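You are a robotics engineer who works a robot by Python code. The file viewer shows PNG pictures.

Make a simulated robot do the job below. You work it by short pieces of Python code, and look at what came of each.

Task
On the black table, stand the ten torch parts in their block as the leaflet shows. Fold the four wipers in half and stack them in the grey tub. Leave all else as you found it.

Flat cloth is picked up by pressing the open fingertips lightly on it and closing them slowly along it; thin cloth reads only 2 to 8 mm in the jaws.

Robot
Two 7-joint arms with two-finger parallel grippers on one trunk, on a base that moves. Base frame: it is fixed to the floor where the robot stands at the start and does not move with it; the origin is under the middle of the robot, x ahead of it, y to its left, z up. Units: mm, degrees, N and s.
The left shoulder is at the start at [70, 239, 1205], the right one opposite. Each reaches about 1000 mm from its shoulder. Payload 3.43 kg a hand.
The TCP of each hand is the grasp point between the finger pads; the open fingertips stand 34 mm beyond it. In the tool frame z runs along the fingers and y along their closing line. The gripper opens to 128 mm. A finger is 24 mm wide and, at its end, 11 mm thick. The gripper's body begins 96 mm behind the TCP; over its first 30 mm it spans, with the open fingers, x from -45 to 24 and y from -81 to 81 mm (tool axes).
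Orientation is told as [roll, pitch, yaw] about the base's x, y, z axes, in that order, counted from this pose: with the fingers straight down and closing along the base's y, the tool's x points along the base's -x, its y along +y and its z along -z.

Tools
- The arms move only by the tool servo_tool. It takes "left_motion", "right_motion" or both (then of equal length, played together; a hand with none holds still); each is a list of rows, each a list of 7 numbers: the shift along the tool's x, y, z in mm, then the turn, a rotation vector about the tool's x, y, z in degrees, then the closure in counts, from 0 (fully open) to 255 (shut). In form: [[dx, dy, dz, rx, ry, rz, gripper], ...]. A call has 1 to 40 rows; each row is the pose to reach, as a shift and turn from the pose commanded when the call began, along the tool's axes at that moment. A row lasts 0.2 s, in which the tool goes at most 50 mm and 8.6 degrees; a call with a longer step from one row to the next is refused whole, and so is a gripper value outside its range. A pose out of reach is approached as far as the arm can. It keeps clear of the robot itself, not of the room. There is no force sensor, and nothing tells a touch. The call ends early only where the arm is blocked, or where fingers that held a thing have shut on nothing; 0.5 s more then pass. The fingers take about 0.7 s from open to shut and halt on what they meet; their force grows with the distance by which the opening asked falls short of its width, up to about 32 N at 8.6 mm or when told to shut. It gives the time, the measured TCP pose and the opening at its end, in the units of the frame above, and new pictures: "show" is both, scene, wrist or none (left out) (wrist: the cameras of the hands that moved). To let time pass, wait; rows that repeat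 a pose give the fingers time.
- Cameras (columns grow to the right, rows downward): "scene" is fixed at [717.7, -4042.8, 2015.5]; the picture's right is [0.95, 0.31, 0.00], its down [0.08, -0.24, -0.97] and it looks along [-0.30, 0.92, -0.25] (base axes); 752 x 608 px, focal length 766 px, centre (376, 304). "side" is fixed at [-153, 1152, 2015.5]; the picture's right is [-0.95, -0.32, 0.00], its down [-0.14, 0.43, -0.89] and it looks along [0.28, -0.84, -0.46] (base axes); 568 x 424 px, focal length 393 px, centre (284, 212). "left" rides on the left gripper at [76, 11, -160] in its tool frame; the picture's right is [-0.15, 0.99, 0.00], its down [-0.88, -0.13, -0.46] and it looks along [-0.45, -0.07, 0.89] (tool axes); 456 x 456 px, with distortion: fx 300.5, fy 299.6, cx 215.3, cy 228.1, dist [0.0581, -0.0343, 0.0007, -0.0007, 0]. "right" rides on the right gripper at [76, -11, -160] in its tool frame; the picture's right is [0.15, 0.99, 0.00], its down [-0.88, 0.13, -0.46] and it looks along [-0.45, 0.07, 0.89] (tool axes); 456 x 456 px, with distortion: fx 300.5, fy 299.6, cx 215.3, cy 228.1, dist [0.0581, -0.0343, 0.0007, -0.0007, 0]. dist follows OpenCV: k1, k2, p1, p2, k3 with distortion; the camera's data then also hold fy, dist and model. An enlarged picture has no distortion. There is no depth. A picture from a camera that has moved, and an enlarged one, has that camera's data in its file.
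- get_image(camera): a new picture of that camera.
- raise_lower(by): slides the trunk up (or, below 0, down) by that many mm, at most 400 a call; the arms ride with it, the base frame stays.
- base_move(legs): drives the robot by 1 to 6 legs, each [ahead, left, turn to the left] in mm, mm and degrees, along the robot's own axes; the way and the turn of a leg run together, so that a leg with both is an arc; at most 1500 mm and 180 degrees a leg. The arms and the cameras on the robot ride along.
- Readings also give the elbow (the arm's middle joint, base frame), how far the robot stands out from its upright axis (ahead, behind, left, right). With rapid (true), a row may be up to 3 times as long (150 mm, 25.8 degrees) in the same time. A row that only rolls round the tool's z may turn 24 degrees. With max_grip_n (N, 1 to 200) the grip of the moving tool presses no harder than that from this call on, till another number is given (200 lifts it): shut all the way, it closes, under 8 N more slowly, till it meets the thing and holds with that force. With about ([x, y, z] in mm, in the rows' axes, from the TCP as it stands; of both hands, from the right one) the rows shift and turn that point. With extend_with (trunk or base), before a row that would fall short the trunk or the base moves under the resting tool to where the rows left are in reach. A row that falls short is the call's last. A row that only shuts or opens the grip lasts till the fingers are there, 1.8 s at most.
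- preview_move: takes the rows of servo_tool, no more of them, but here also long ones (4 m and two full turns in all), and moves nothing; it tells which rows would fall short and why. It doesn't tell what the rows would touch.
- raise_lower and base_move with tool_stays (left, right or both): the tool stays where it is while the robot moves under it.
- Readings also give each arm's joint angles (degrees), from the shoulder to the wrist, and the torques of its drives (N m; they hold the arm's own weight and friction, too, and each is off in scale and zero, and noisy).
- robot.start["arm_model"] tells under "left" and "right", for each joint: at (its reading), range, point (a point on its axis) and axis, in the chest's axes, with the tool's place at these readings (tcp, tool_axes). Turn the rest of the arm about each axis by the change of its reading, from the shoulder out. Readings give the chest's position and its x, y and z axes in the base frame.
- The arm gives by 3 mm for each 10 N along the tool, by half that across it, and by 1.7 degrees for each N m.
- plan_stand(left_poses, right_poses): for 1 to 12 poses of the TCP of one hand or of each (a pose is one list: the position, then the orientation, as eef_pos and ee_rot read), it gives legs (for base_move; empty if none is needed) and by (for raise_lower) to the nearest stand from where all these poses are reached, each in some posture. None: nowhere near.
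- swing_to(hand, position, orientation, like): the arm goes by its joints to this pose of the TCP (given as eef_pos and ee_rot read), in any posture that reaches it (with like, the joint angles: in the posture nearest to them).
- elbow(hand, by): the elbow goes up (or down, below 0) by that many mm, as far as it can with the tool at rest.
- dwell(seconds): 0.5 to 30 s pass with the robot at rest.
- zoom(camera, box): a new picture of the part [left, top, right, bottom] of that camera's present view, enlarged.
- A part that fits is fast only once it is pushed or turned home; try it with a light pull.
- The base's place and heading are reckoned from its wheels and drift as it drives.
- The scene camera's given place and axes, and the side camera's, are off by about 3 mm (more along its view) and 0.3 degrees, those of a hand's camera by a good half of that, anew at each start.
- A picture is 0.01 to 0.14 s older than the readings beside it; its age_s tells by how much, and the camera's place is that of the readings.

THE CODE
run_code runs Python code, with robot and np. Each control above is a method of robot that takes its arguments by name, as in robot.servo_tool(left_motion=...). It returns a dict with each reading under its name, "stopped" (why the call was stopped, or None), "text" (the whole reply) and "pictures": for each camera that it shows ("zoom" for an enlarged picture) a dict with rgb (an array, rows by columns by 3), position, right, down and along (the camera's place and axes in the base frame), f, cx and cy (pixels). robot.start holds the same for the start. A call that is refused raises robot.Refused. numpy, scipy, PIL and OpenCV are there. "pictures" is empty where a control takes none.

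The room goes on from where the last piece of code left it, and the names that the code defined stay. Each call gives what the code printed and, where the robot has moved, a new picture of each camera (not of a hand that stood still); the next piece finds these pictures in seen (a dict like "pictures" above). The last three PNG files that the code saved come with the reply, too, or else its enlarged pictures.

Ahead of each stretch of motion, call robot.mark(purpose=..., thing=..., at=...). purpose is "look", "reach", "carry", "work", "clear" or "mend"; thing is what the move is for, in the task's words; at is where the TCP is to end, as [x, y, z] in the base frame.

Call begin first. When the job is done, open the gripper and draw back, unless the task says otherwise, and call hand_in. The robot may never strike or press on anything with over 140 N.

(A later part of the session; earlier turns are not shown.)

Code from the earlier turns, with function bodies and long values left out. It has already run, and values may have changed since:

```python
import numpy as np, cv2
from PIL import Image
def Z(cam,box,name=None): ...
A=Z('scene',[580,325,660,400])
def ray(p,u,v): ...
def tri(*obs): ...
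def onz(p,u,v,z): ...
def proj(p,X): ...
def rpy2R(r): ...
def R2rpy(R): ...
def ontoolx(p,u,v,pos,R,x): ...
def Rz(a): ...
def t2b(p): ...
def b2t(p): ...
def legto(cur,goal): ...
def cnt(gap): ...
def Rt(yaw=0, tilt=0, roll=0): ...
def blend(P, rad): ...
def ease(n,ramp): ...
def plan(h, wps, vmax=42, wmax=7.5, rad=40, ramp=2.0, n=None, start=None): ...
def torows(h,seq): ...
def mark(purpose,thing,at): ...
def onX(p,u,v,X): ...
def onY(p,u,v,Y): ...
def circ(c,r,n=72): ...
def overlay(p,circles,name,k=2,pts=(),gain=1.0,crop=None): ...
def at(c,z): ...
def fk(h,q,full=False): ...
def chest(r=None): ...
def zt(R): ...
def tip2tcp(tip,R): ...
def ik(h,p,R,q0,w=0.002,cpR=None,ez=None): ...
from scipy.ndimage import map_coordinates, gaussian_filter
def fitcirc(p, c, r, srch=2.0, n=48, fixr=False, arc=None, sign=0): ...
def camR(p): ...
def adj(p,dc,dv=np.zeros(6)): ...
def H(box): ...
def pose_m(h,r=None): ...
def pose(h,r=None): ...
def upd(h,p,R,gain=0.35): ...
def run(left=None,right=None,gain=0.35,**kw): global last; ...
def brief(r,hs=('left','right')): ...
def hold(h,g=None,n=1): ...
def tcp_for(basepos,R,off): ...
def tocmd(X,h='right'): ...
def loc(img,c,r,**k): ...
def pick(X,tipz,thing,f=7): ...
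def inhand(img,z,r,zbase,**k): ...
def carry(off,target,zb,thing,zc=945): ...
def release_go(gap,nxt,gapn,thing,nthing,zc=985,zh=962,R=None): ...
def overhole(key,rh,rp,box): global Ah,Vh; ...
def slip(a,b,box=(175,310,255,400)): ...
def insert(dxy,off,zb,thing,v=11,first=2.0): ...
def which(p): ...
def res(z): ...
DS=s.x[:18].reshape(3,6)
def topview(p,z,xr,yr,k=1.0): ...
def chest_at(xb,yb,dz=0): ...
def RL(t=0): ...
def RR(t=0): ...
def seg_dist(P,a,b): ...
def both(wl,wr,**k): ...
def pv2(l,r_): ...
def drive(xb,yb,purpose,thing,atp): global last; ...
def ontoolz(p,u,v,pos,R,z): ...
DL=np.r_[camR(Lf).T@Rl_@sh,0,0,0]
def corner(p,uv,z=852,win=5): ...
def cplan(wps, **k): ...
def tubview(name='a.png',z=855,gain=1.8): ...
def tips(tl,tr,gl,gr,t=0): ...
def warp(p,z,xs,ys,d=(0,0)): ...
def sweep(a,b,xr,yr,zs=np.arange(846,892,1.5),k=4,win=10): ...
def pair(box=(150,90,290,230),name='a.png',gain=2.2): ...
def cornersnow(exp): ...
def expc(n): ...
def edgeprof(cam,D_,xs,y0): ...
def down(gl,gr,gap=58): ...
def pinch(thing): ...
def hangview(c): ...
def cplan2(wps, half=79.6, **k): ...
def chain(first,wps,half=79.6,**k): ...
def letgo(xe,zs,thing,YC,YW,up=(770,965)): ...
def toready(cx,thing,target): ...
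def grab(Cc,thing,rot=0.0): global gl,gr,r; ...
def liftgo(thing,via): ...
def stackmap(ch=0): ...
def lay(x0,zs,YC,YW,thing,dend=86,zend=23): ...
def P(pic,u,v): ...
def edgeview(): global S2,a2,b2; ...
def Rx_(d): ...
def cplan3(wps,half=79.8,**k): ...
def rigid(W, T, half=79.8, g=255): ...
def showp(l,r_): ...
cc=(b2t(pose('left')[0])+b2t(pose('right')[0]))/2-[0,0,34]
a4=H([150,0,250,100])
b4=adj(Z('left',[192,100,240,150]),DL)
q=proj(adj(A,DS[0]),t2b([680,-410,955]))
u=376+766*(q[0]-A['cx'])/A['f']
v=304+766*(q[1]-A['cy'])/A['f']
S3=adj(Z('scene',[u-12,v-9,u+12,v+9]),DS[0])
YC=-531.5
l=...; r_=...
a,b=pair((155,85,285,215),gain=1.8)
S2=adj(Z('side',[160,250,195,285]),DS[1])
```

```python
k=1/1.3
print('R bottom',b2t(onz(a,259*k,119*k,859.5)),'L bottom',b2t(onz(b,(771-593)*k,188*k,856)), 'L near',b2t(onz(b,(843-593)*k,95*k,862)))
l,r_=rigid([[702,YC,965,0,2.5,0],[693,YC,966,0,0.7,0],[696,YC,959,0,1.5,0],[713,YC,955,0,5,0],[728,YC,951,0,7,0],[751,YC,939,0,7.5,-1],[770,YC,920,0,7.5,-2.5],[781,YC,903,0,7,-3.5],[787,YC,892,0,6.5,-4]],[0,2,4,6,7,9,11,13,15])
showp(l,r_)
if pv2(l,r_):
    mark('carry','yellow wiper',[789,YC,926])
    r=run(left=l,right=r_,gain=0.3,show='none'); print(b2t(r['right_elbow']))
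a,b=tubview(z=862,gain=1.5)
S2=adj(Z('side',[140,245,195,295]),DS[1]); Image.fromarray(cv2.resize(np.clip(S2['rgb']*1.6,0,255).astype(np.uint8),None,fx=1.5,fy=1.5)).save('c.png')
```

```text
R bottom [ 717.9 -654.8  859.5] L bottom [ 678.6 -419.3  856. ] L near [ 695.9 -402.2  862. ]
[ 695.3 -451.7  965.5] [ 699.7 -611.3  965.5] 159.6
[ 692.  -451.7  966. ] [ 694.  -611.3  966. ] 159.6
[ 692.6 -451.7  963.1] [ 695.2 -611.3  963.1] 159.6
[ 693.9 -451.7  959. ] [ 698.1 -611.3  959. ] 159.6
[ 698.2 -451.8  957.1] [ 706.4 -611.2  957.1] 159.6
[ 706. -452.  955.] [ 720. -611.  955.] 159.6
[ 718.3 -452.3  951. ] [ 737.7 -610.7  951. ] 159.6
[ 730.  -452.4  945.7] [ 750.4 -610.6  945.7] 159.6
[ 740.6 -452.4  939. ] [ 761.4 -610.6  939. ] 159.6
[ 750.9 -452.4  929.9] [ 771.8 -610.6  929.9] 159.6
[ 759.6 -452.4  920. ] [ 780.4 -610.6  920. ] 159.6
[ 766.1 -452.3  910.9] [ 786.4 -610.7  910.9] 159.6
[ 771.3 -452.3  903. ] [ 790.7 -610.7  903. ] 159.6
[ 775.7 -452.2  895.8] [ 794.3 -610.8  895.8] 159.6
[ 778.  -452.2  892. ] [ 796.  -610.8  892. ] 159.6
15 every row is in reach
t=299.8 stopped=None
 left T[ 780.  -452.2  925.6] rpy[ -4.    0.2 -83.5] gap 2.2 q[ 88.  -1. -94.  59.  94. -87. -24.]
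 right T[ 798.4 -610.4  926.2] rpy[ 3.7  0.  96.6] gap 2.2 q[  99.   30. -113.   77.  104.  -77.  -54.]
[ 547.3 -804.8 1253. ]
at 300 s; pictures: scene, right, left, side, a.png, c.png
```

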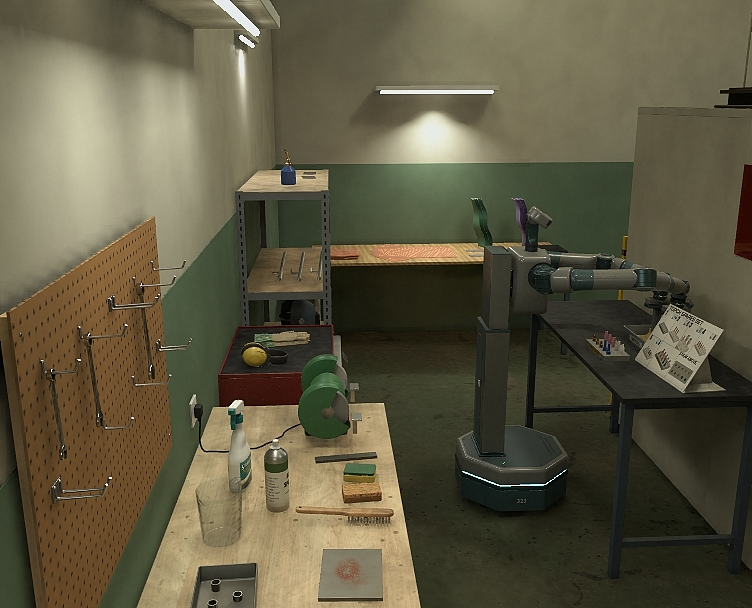

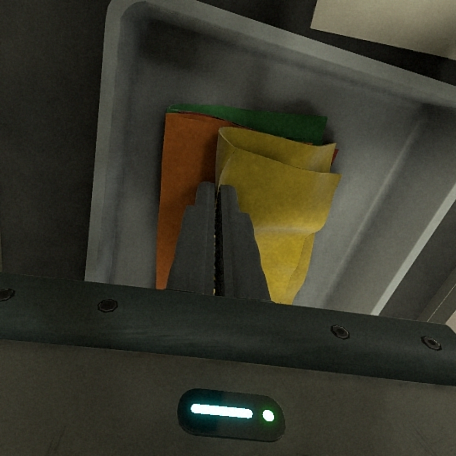

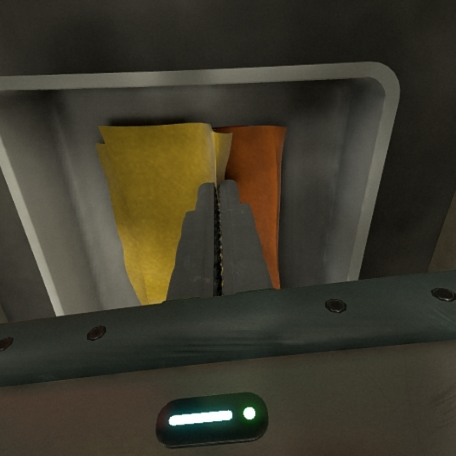

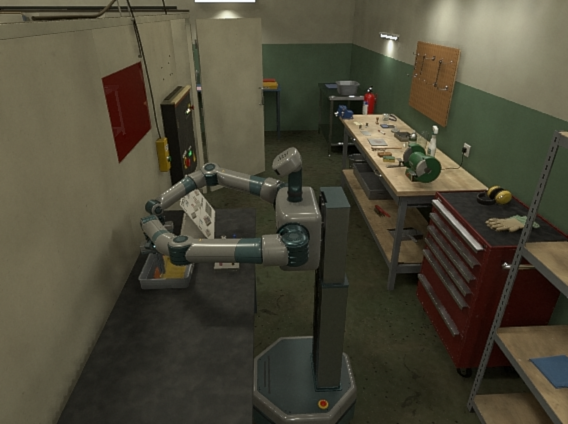

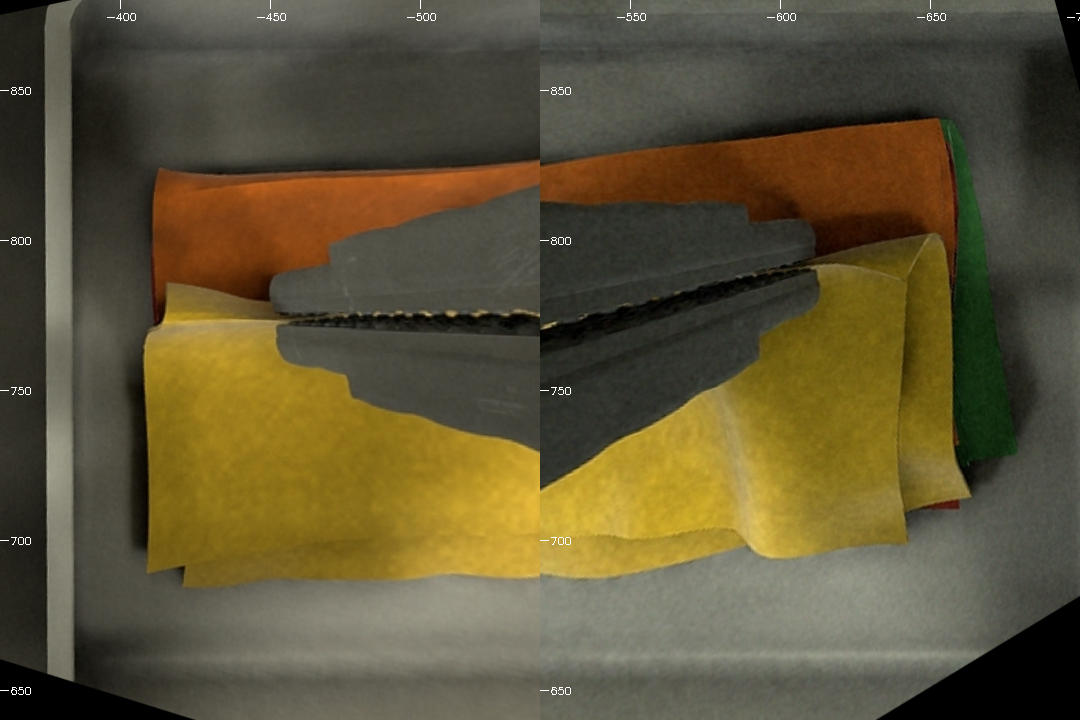

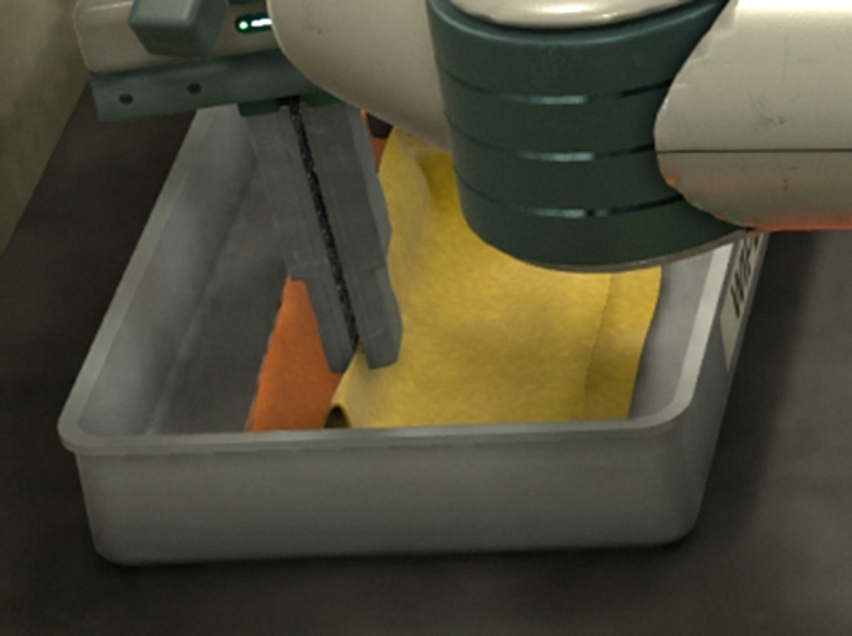

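```python
a5=H([215,110,365,300]); im0=np.clip(a5['rgb']*1.7,0,255).astype(np.uint8)
l,r_=rigid([[787,YC,892,0,6.5,-4],[797,YC,892,0,8.5,-4]],[0,3])
if pv2(l,r_):
    mark('work','yellow wiper',[799,YC,926])
    r=run(left=l,right=r_,gain=0.3,show='none'); print(b2t(r['right_elbow']))
a6=H([215,110,365,300]); im1=np.clip(a6['rgb']*1.7,0,255).astype(np.uint8)
Image.fromarray(cv2.resize(np.hstack([im0,im1]),None,fx=1.5,fy=1.5,interpolation=cv2.INTER_CUBIC)).save('b.png')
a,b=tubview(z=864,gain=1.5)
```

```text
3 every row is in reach
t=300.9 stopped=None
 left T[ 787.5 -452.   925.7] rpy[ -4.2  -0.1 -81.5] gap 2.2 q[ 88.  -1. -94.  57.  94. -87. -23.]
 right T[ 811.2 -610.2  926.2] rpy[ 4.   0.3 98.4] gap 2.2 q[  98.   29. -113.   73.  104.  -78.  -58.]
[ 553.6 -794.4 1249. ]
at 301 s; pictures: scene, right, left, side, b.png, a.png
```

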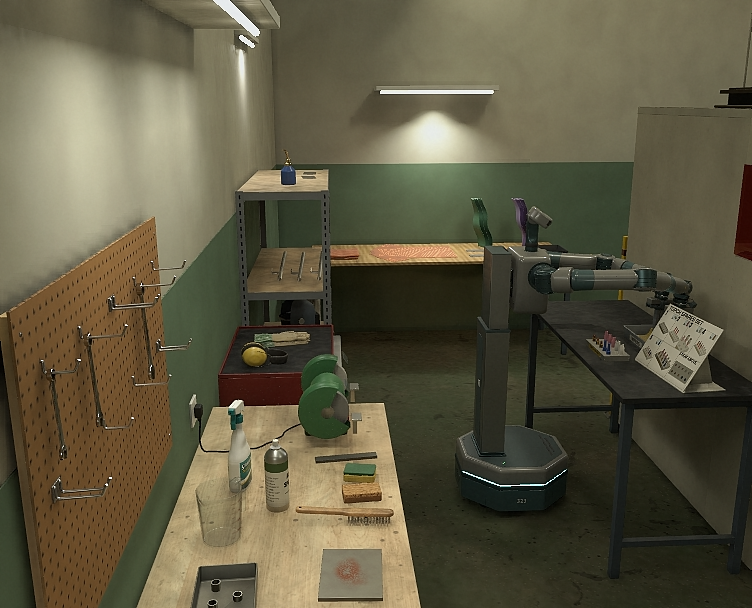

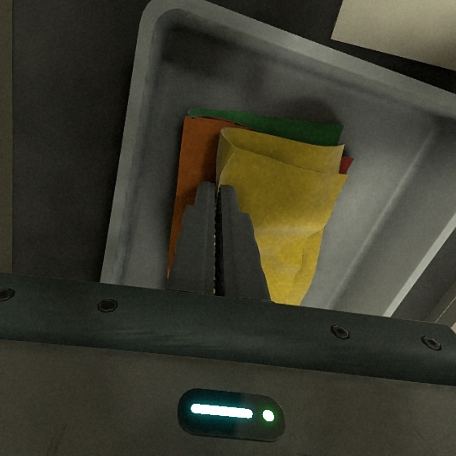

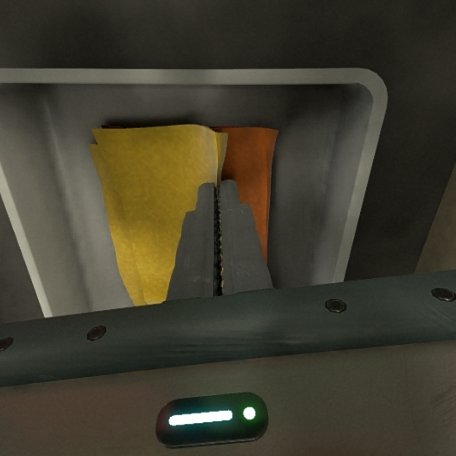

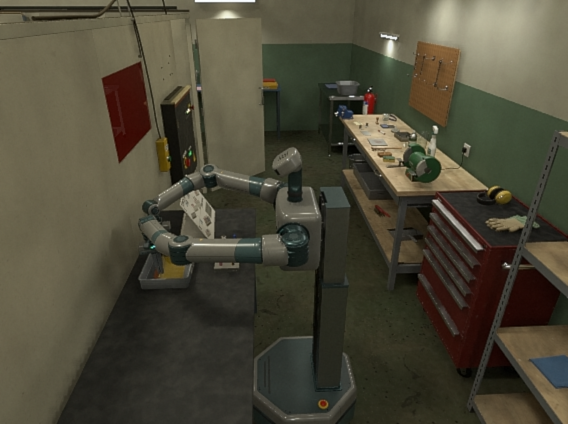

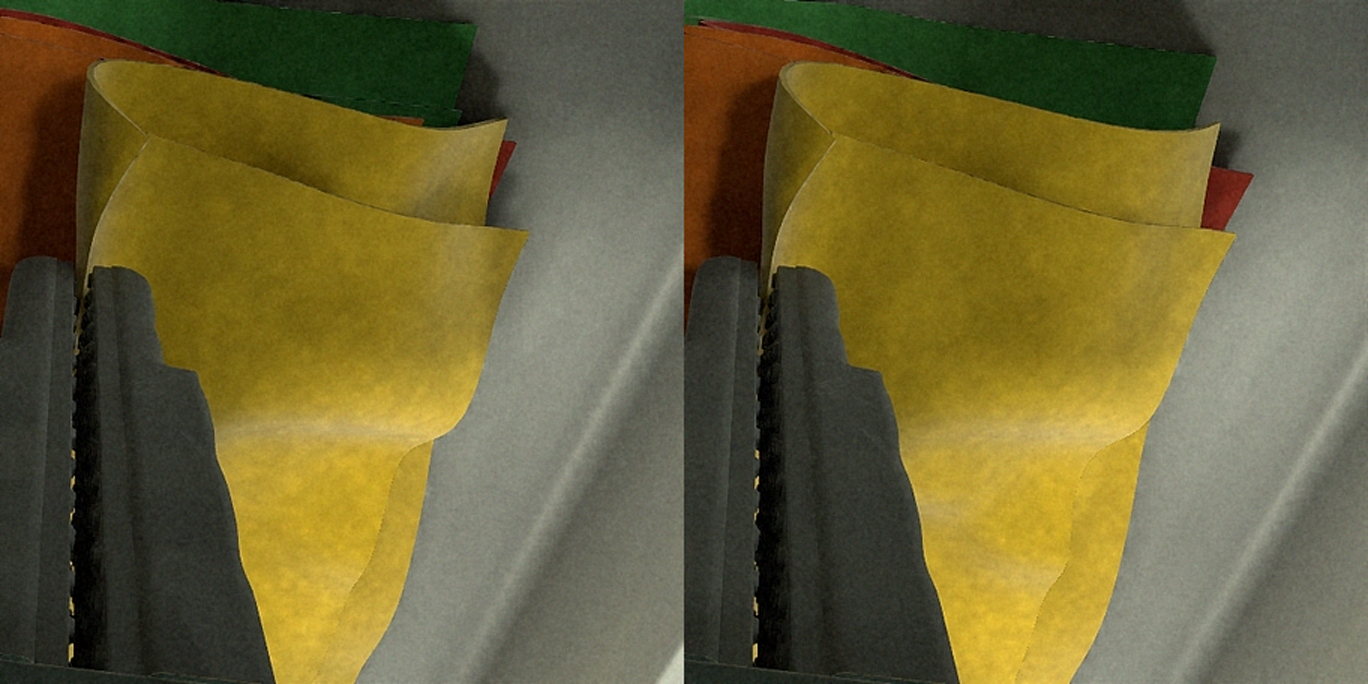

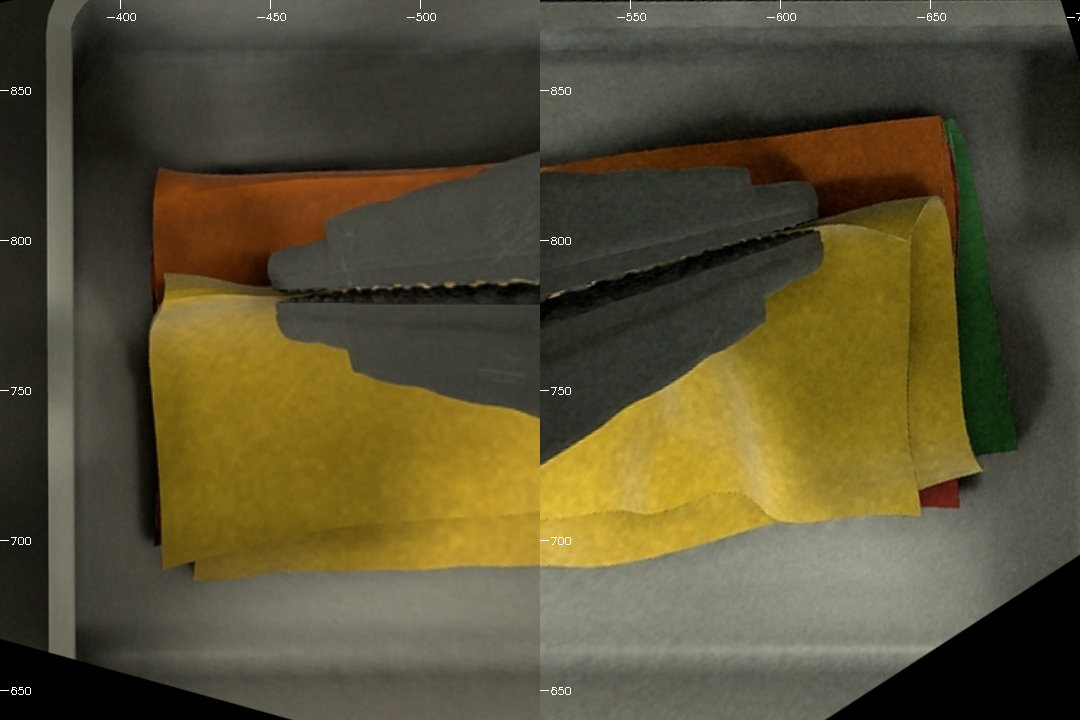

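```python
r=letgo(790,875,'yellow wiper',YC,8.5,up=(765,975))
a,b=tubview(z=866,gain=1.5)
S2=adj(Z('side',[140,245,195,295]),DS[1]); Image.fromarray(cv2.resize(np.clip(S2['rgb']*1.6,0,255).astype(np.uint8),None,fx=1.5,fy=1.5)).save('c.png')
a6=H([120,60,310,250]); Image.fromarray(cv2.resize(np.clip(a6['rgb']*1.7,0,255).astype(np.uint8),None,fx=2,fy=2,interpolation=cv2.INTER_CUBIC)).save('b.png')
```

```text
t=301.6 stopped=None
 left T[ 788.1 -451.9  925.4] rpy[ -4.3   0.  -81.5] gap 20.2 q[ 88.  -2. -94.  56.  94. -87. -24.]
 right T[ 811.8 -610.1  925.8] rpy[ 4.   0.2 98.4] gap 20.2 q[  98.   29. -113.   73.  104.  -78.  -58.]
t=303.8 stopped=None
 left T[ 765.1 -442.  1009.1] rpy[ -0.2   0.1 -89.9] gap 20.2 q[ 95.   3. -92.  70.  95. -90. -23.]
 right T[ 764.8 -600.7 1009.2] rpy[-0.1  0.  90. ] gap 20.2 q[ 108.   34. -114.   89.  105.  -78.  -40.]
at 304 s; pictures: scene, right, left, side, a.png, c.png, b.png
```

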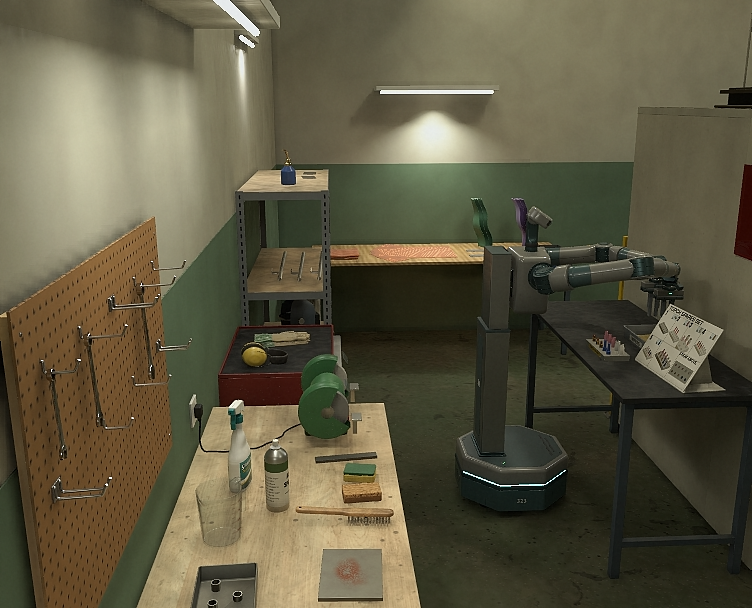

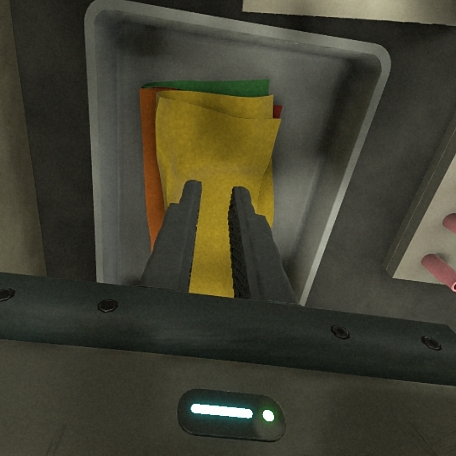

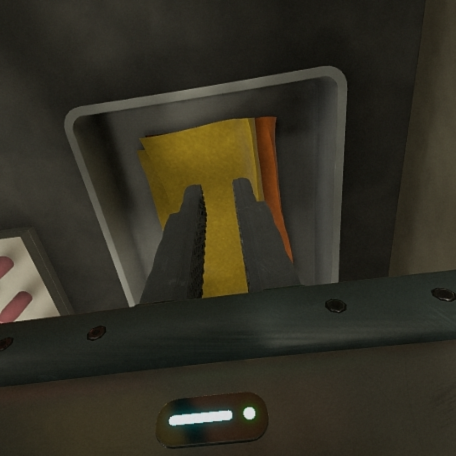

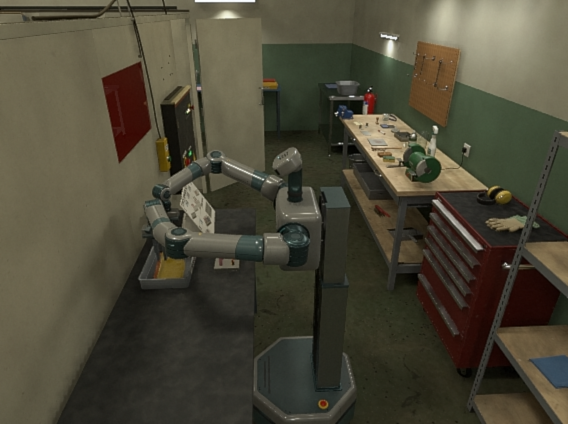

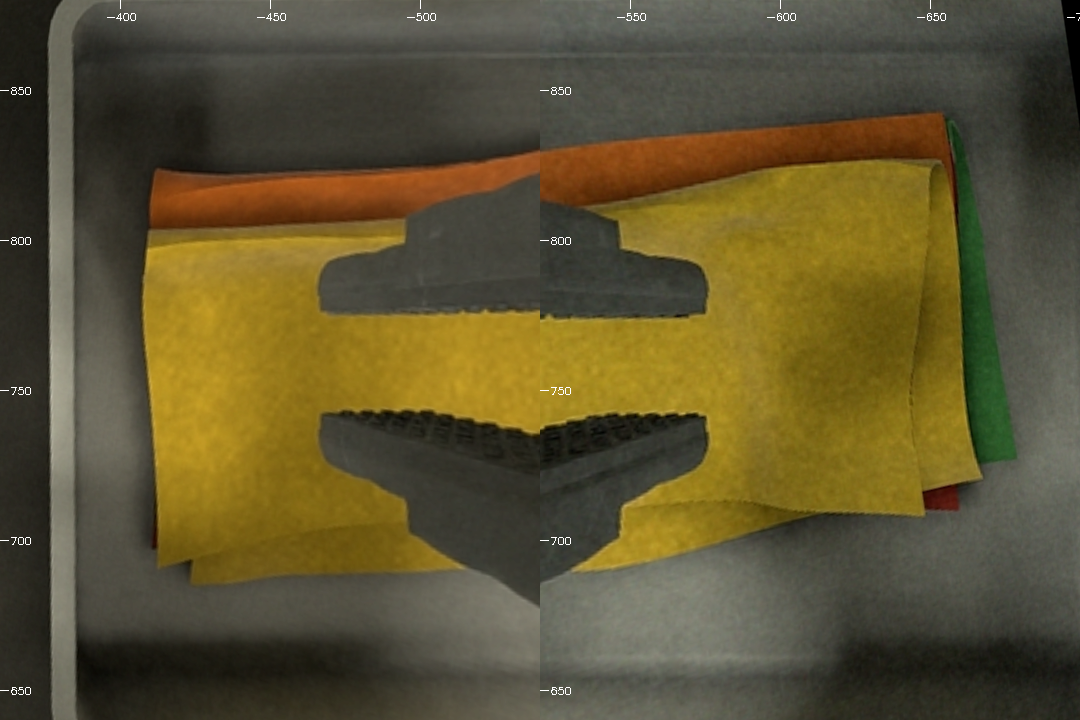

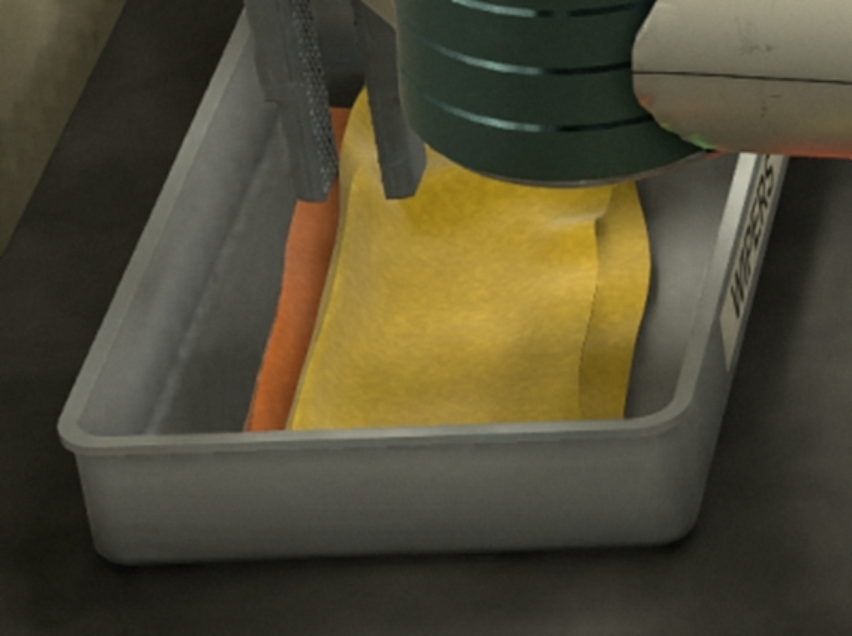

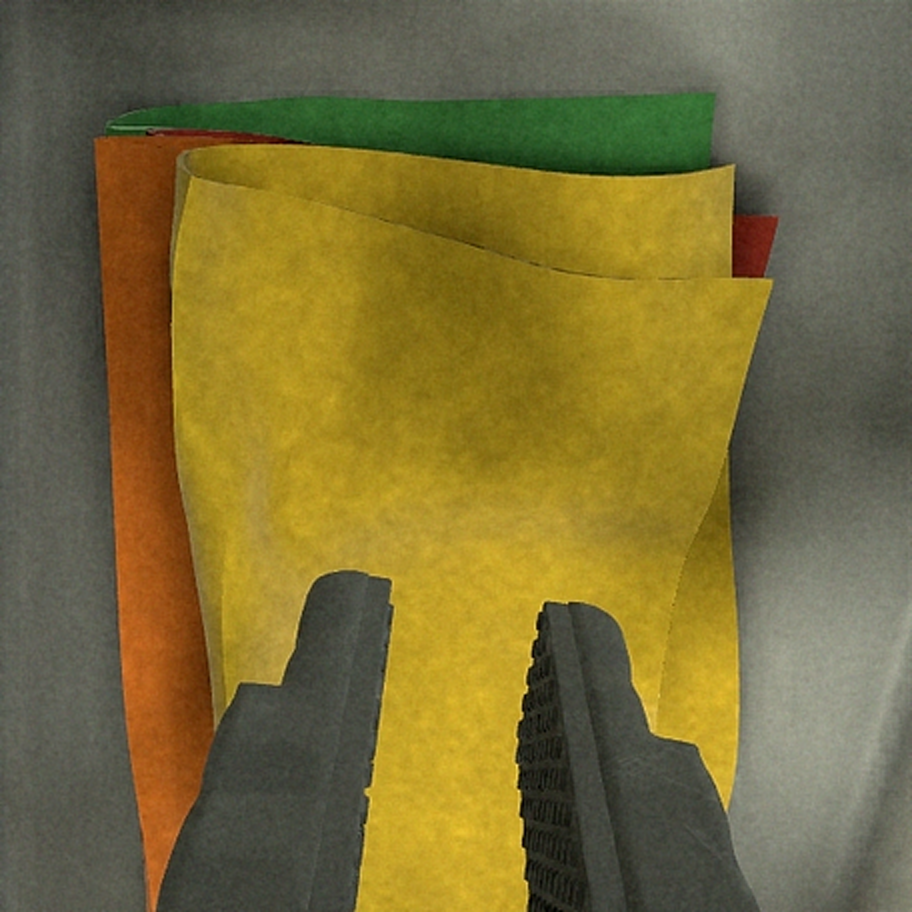

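```python
l,r_=cplan2([([740,-490,1040],0,0,cnt(60)),([620,-330,1090],0,0,0)],half=80,vmax=40,rad=50)
if pv2(l,r_):
    mark('clear','yellow wiper',[620,-330,1124])
    r=run(left=l,right=r_,gain=0.3); print(b2t(r['right_elbow']))
S2=adj(Z('side',[132,232,202,295]),DS[1]); Image.fromarray(cv2.resize(np.clip(S2['rgb']*1.6,0,255).astype(np.uint8),None,fx=1.5,fy=1.5)).save('c.png')
S=Z('scene',[578,296,730,400]); Image.fromarray(cv2.resize(np.clip(S['rgb']*1.4,0,255).astype(np.uint8),None,fx=1.6,fy=1.6,interpolation=cv2.INTER_CUBIC)).save('b.png')
S=Z('scene',[582,320,636,366]); Image.fromarray(np.clip(S['rgb']*1.4,0,255).astype(np.uint8)).save('a.png')
```

```text
9 every row is in reach
t=307.0 stopped=None
 left T[ 619.5 -249.6 1123.5] rpy[ -0.    0.1 -89.9] gap 128.2 q[106.  33. -86. 112. 107. -97.  -9.]
 right T[ 619.8 -410.  1123.9] rpy[ 0.4  0.1 89.9] gap 128.2 q[ 120.   20. -105.  106.  117.  -80.  -10.]
[ 526.5 -732.9 1408. ]
at 307 s; pictures: scene, right, left, side, c.png, b.png, a.png
```

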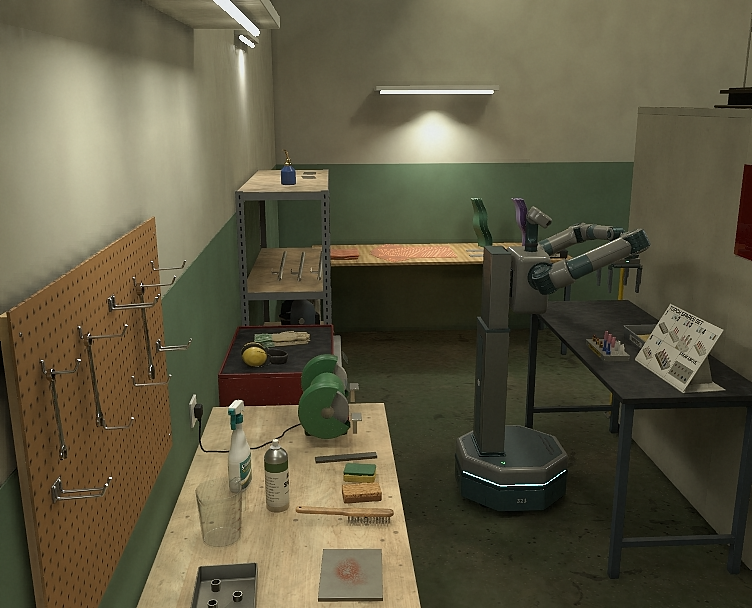

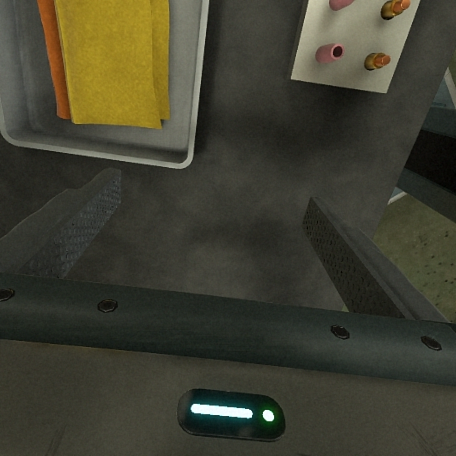

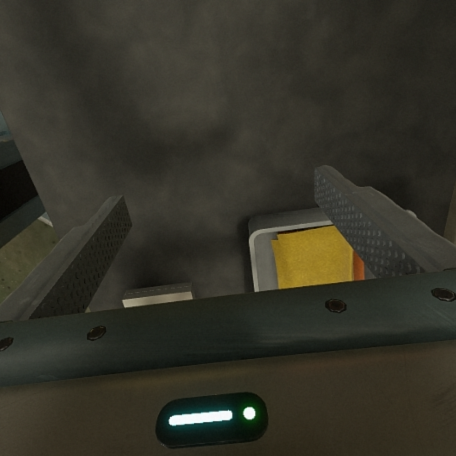

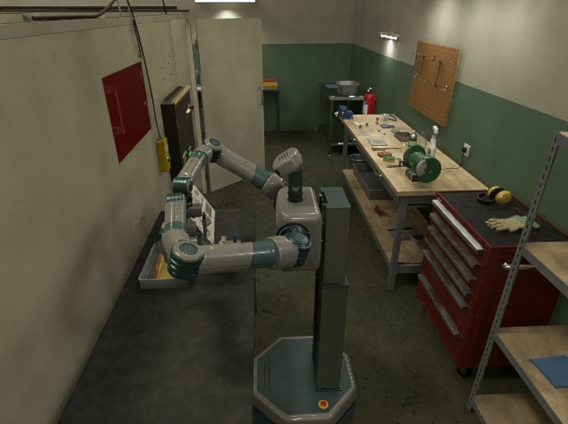

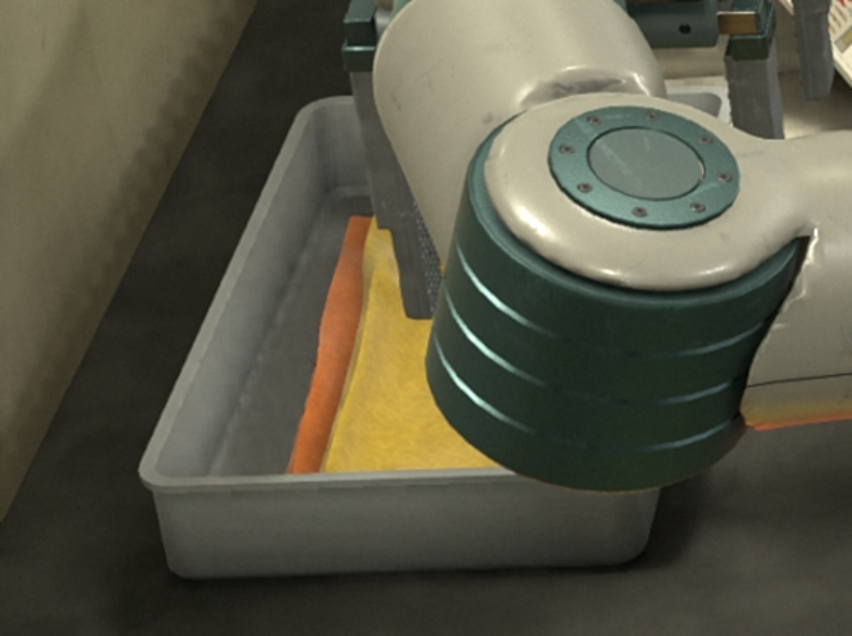

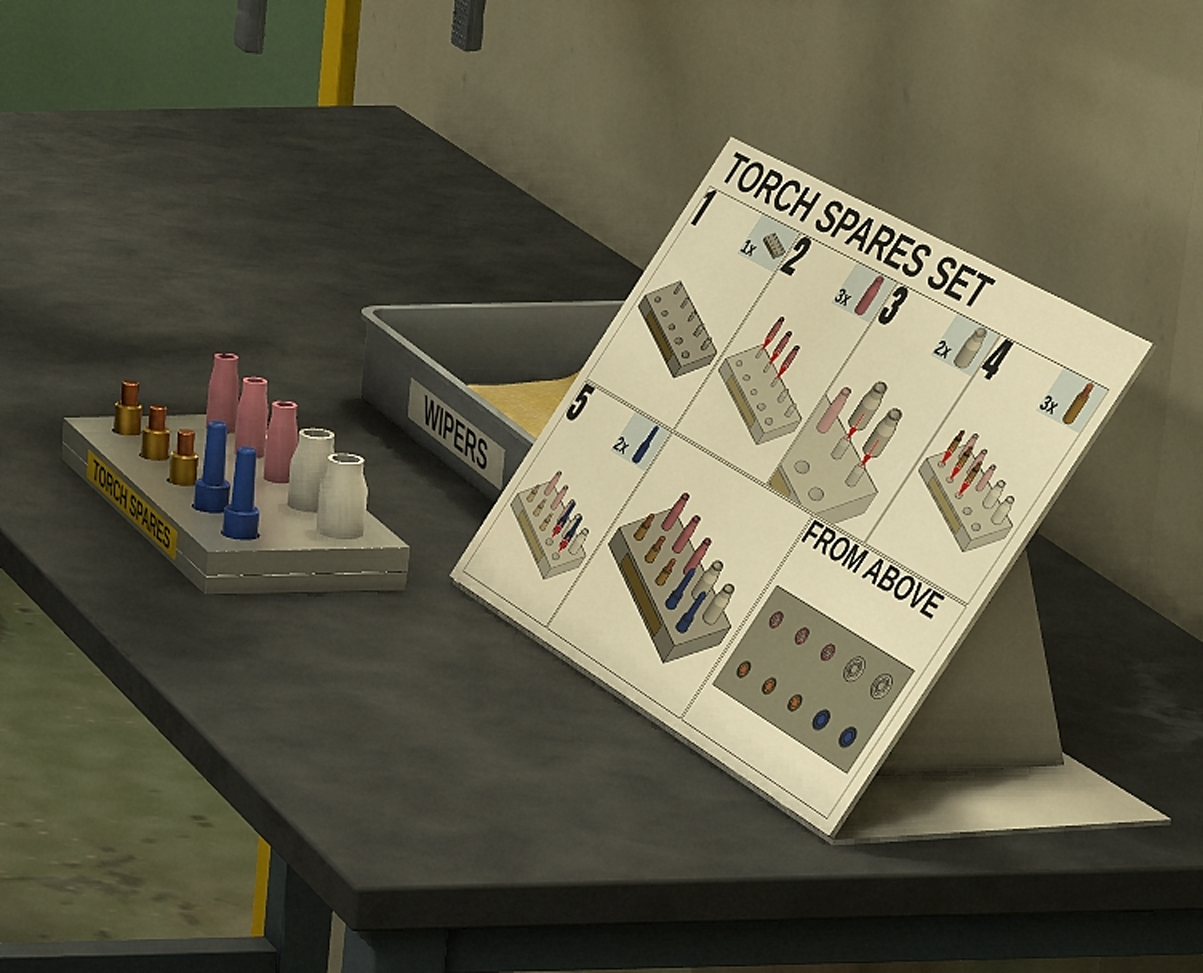

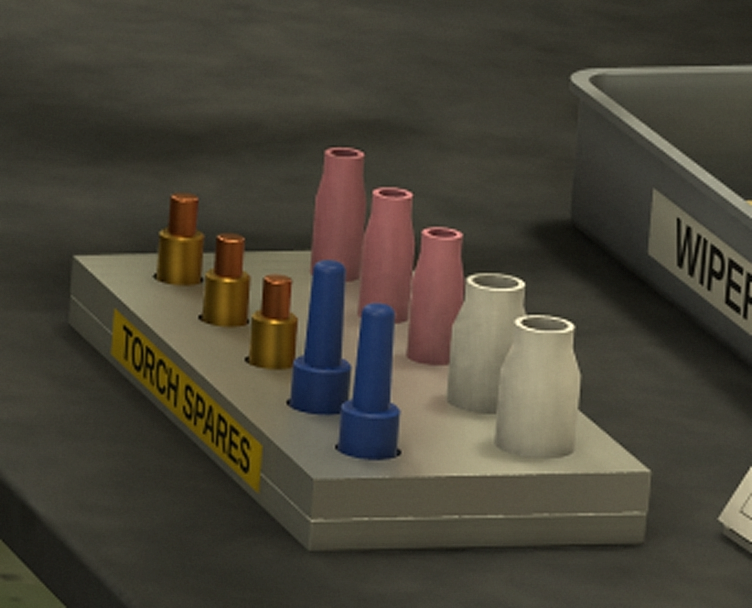

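```python
p0=robot.start['pictures']['scene']['rgb']; p1=robot.get_image(camera='scene')['pictures']['scene']['rgb']
d=np.abs(gaussian_filter(p0.astype(float),(1,1,0))-gaussian_filter(p1.astype(float),(1,1,0))).max(2)
crop=lambda p: cv2.resize(p[280:420,520:752],None,fx=3,fy=3,interpolation=cv2.INTER_CUBIC)
Image.fromarray(np.hstack([crop(p0),crop(p1)])).save('a.png')
Image.fromarray(np.clip(d*5,0,255).astype(np.uint8)).save('b.png')
```

```text
at 307 s; pictures: a.png, b.png
```

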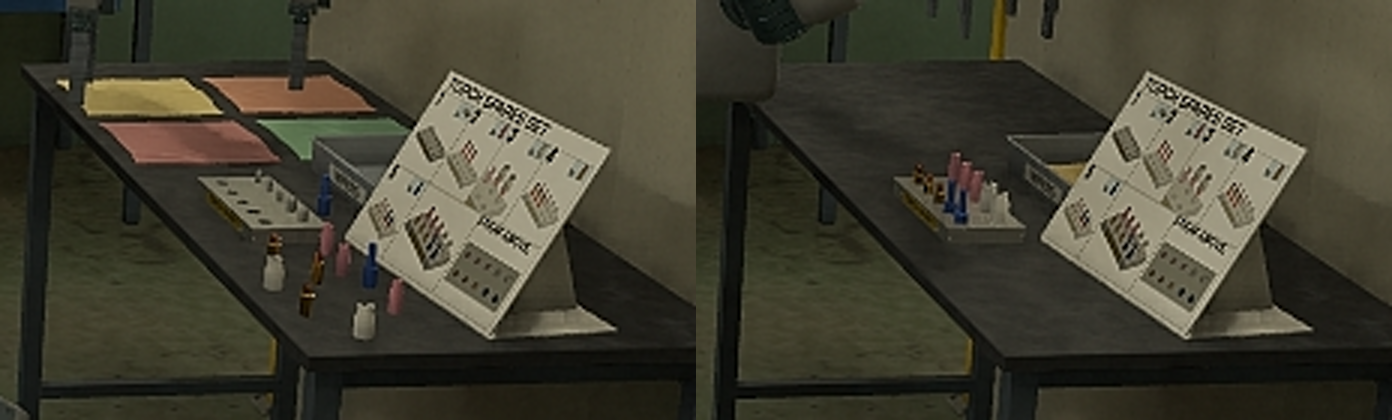

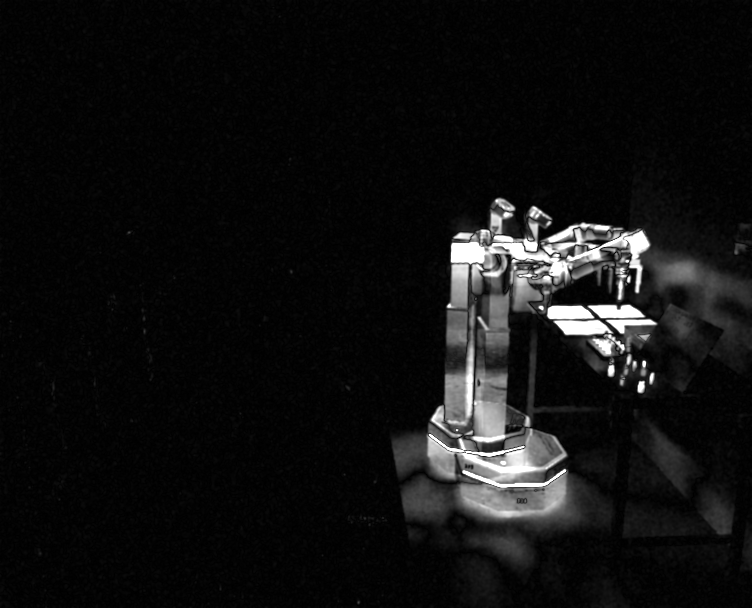

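Request:
hand_in()

```text
Handed in.
```

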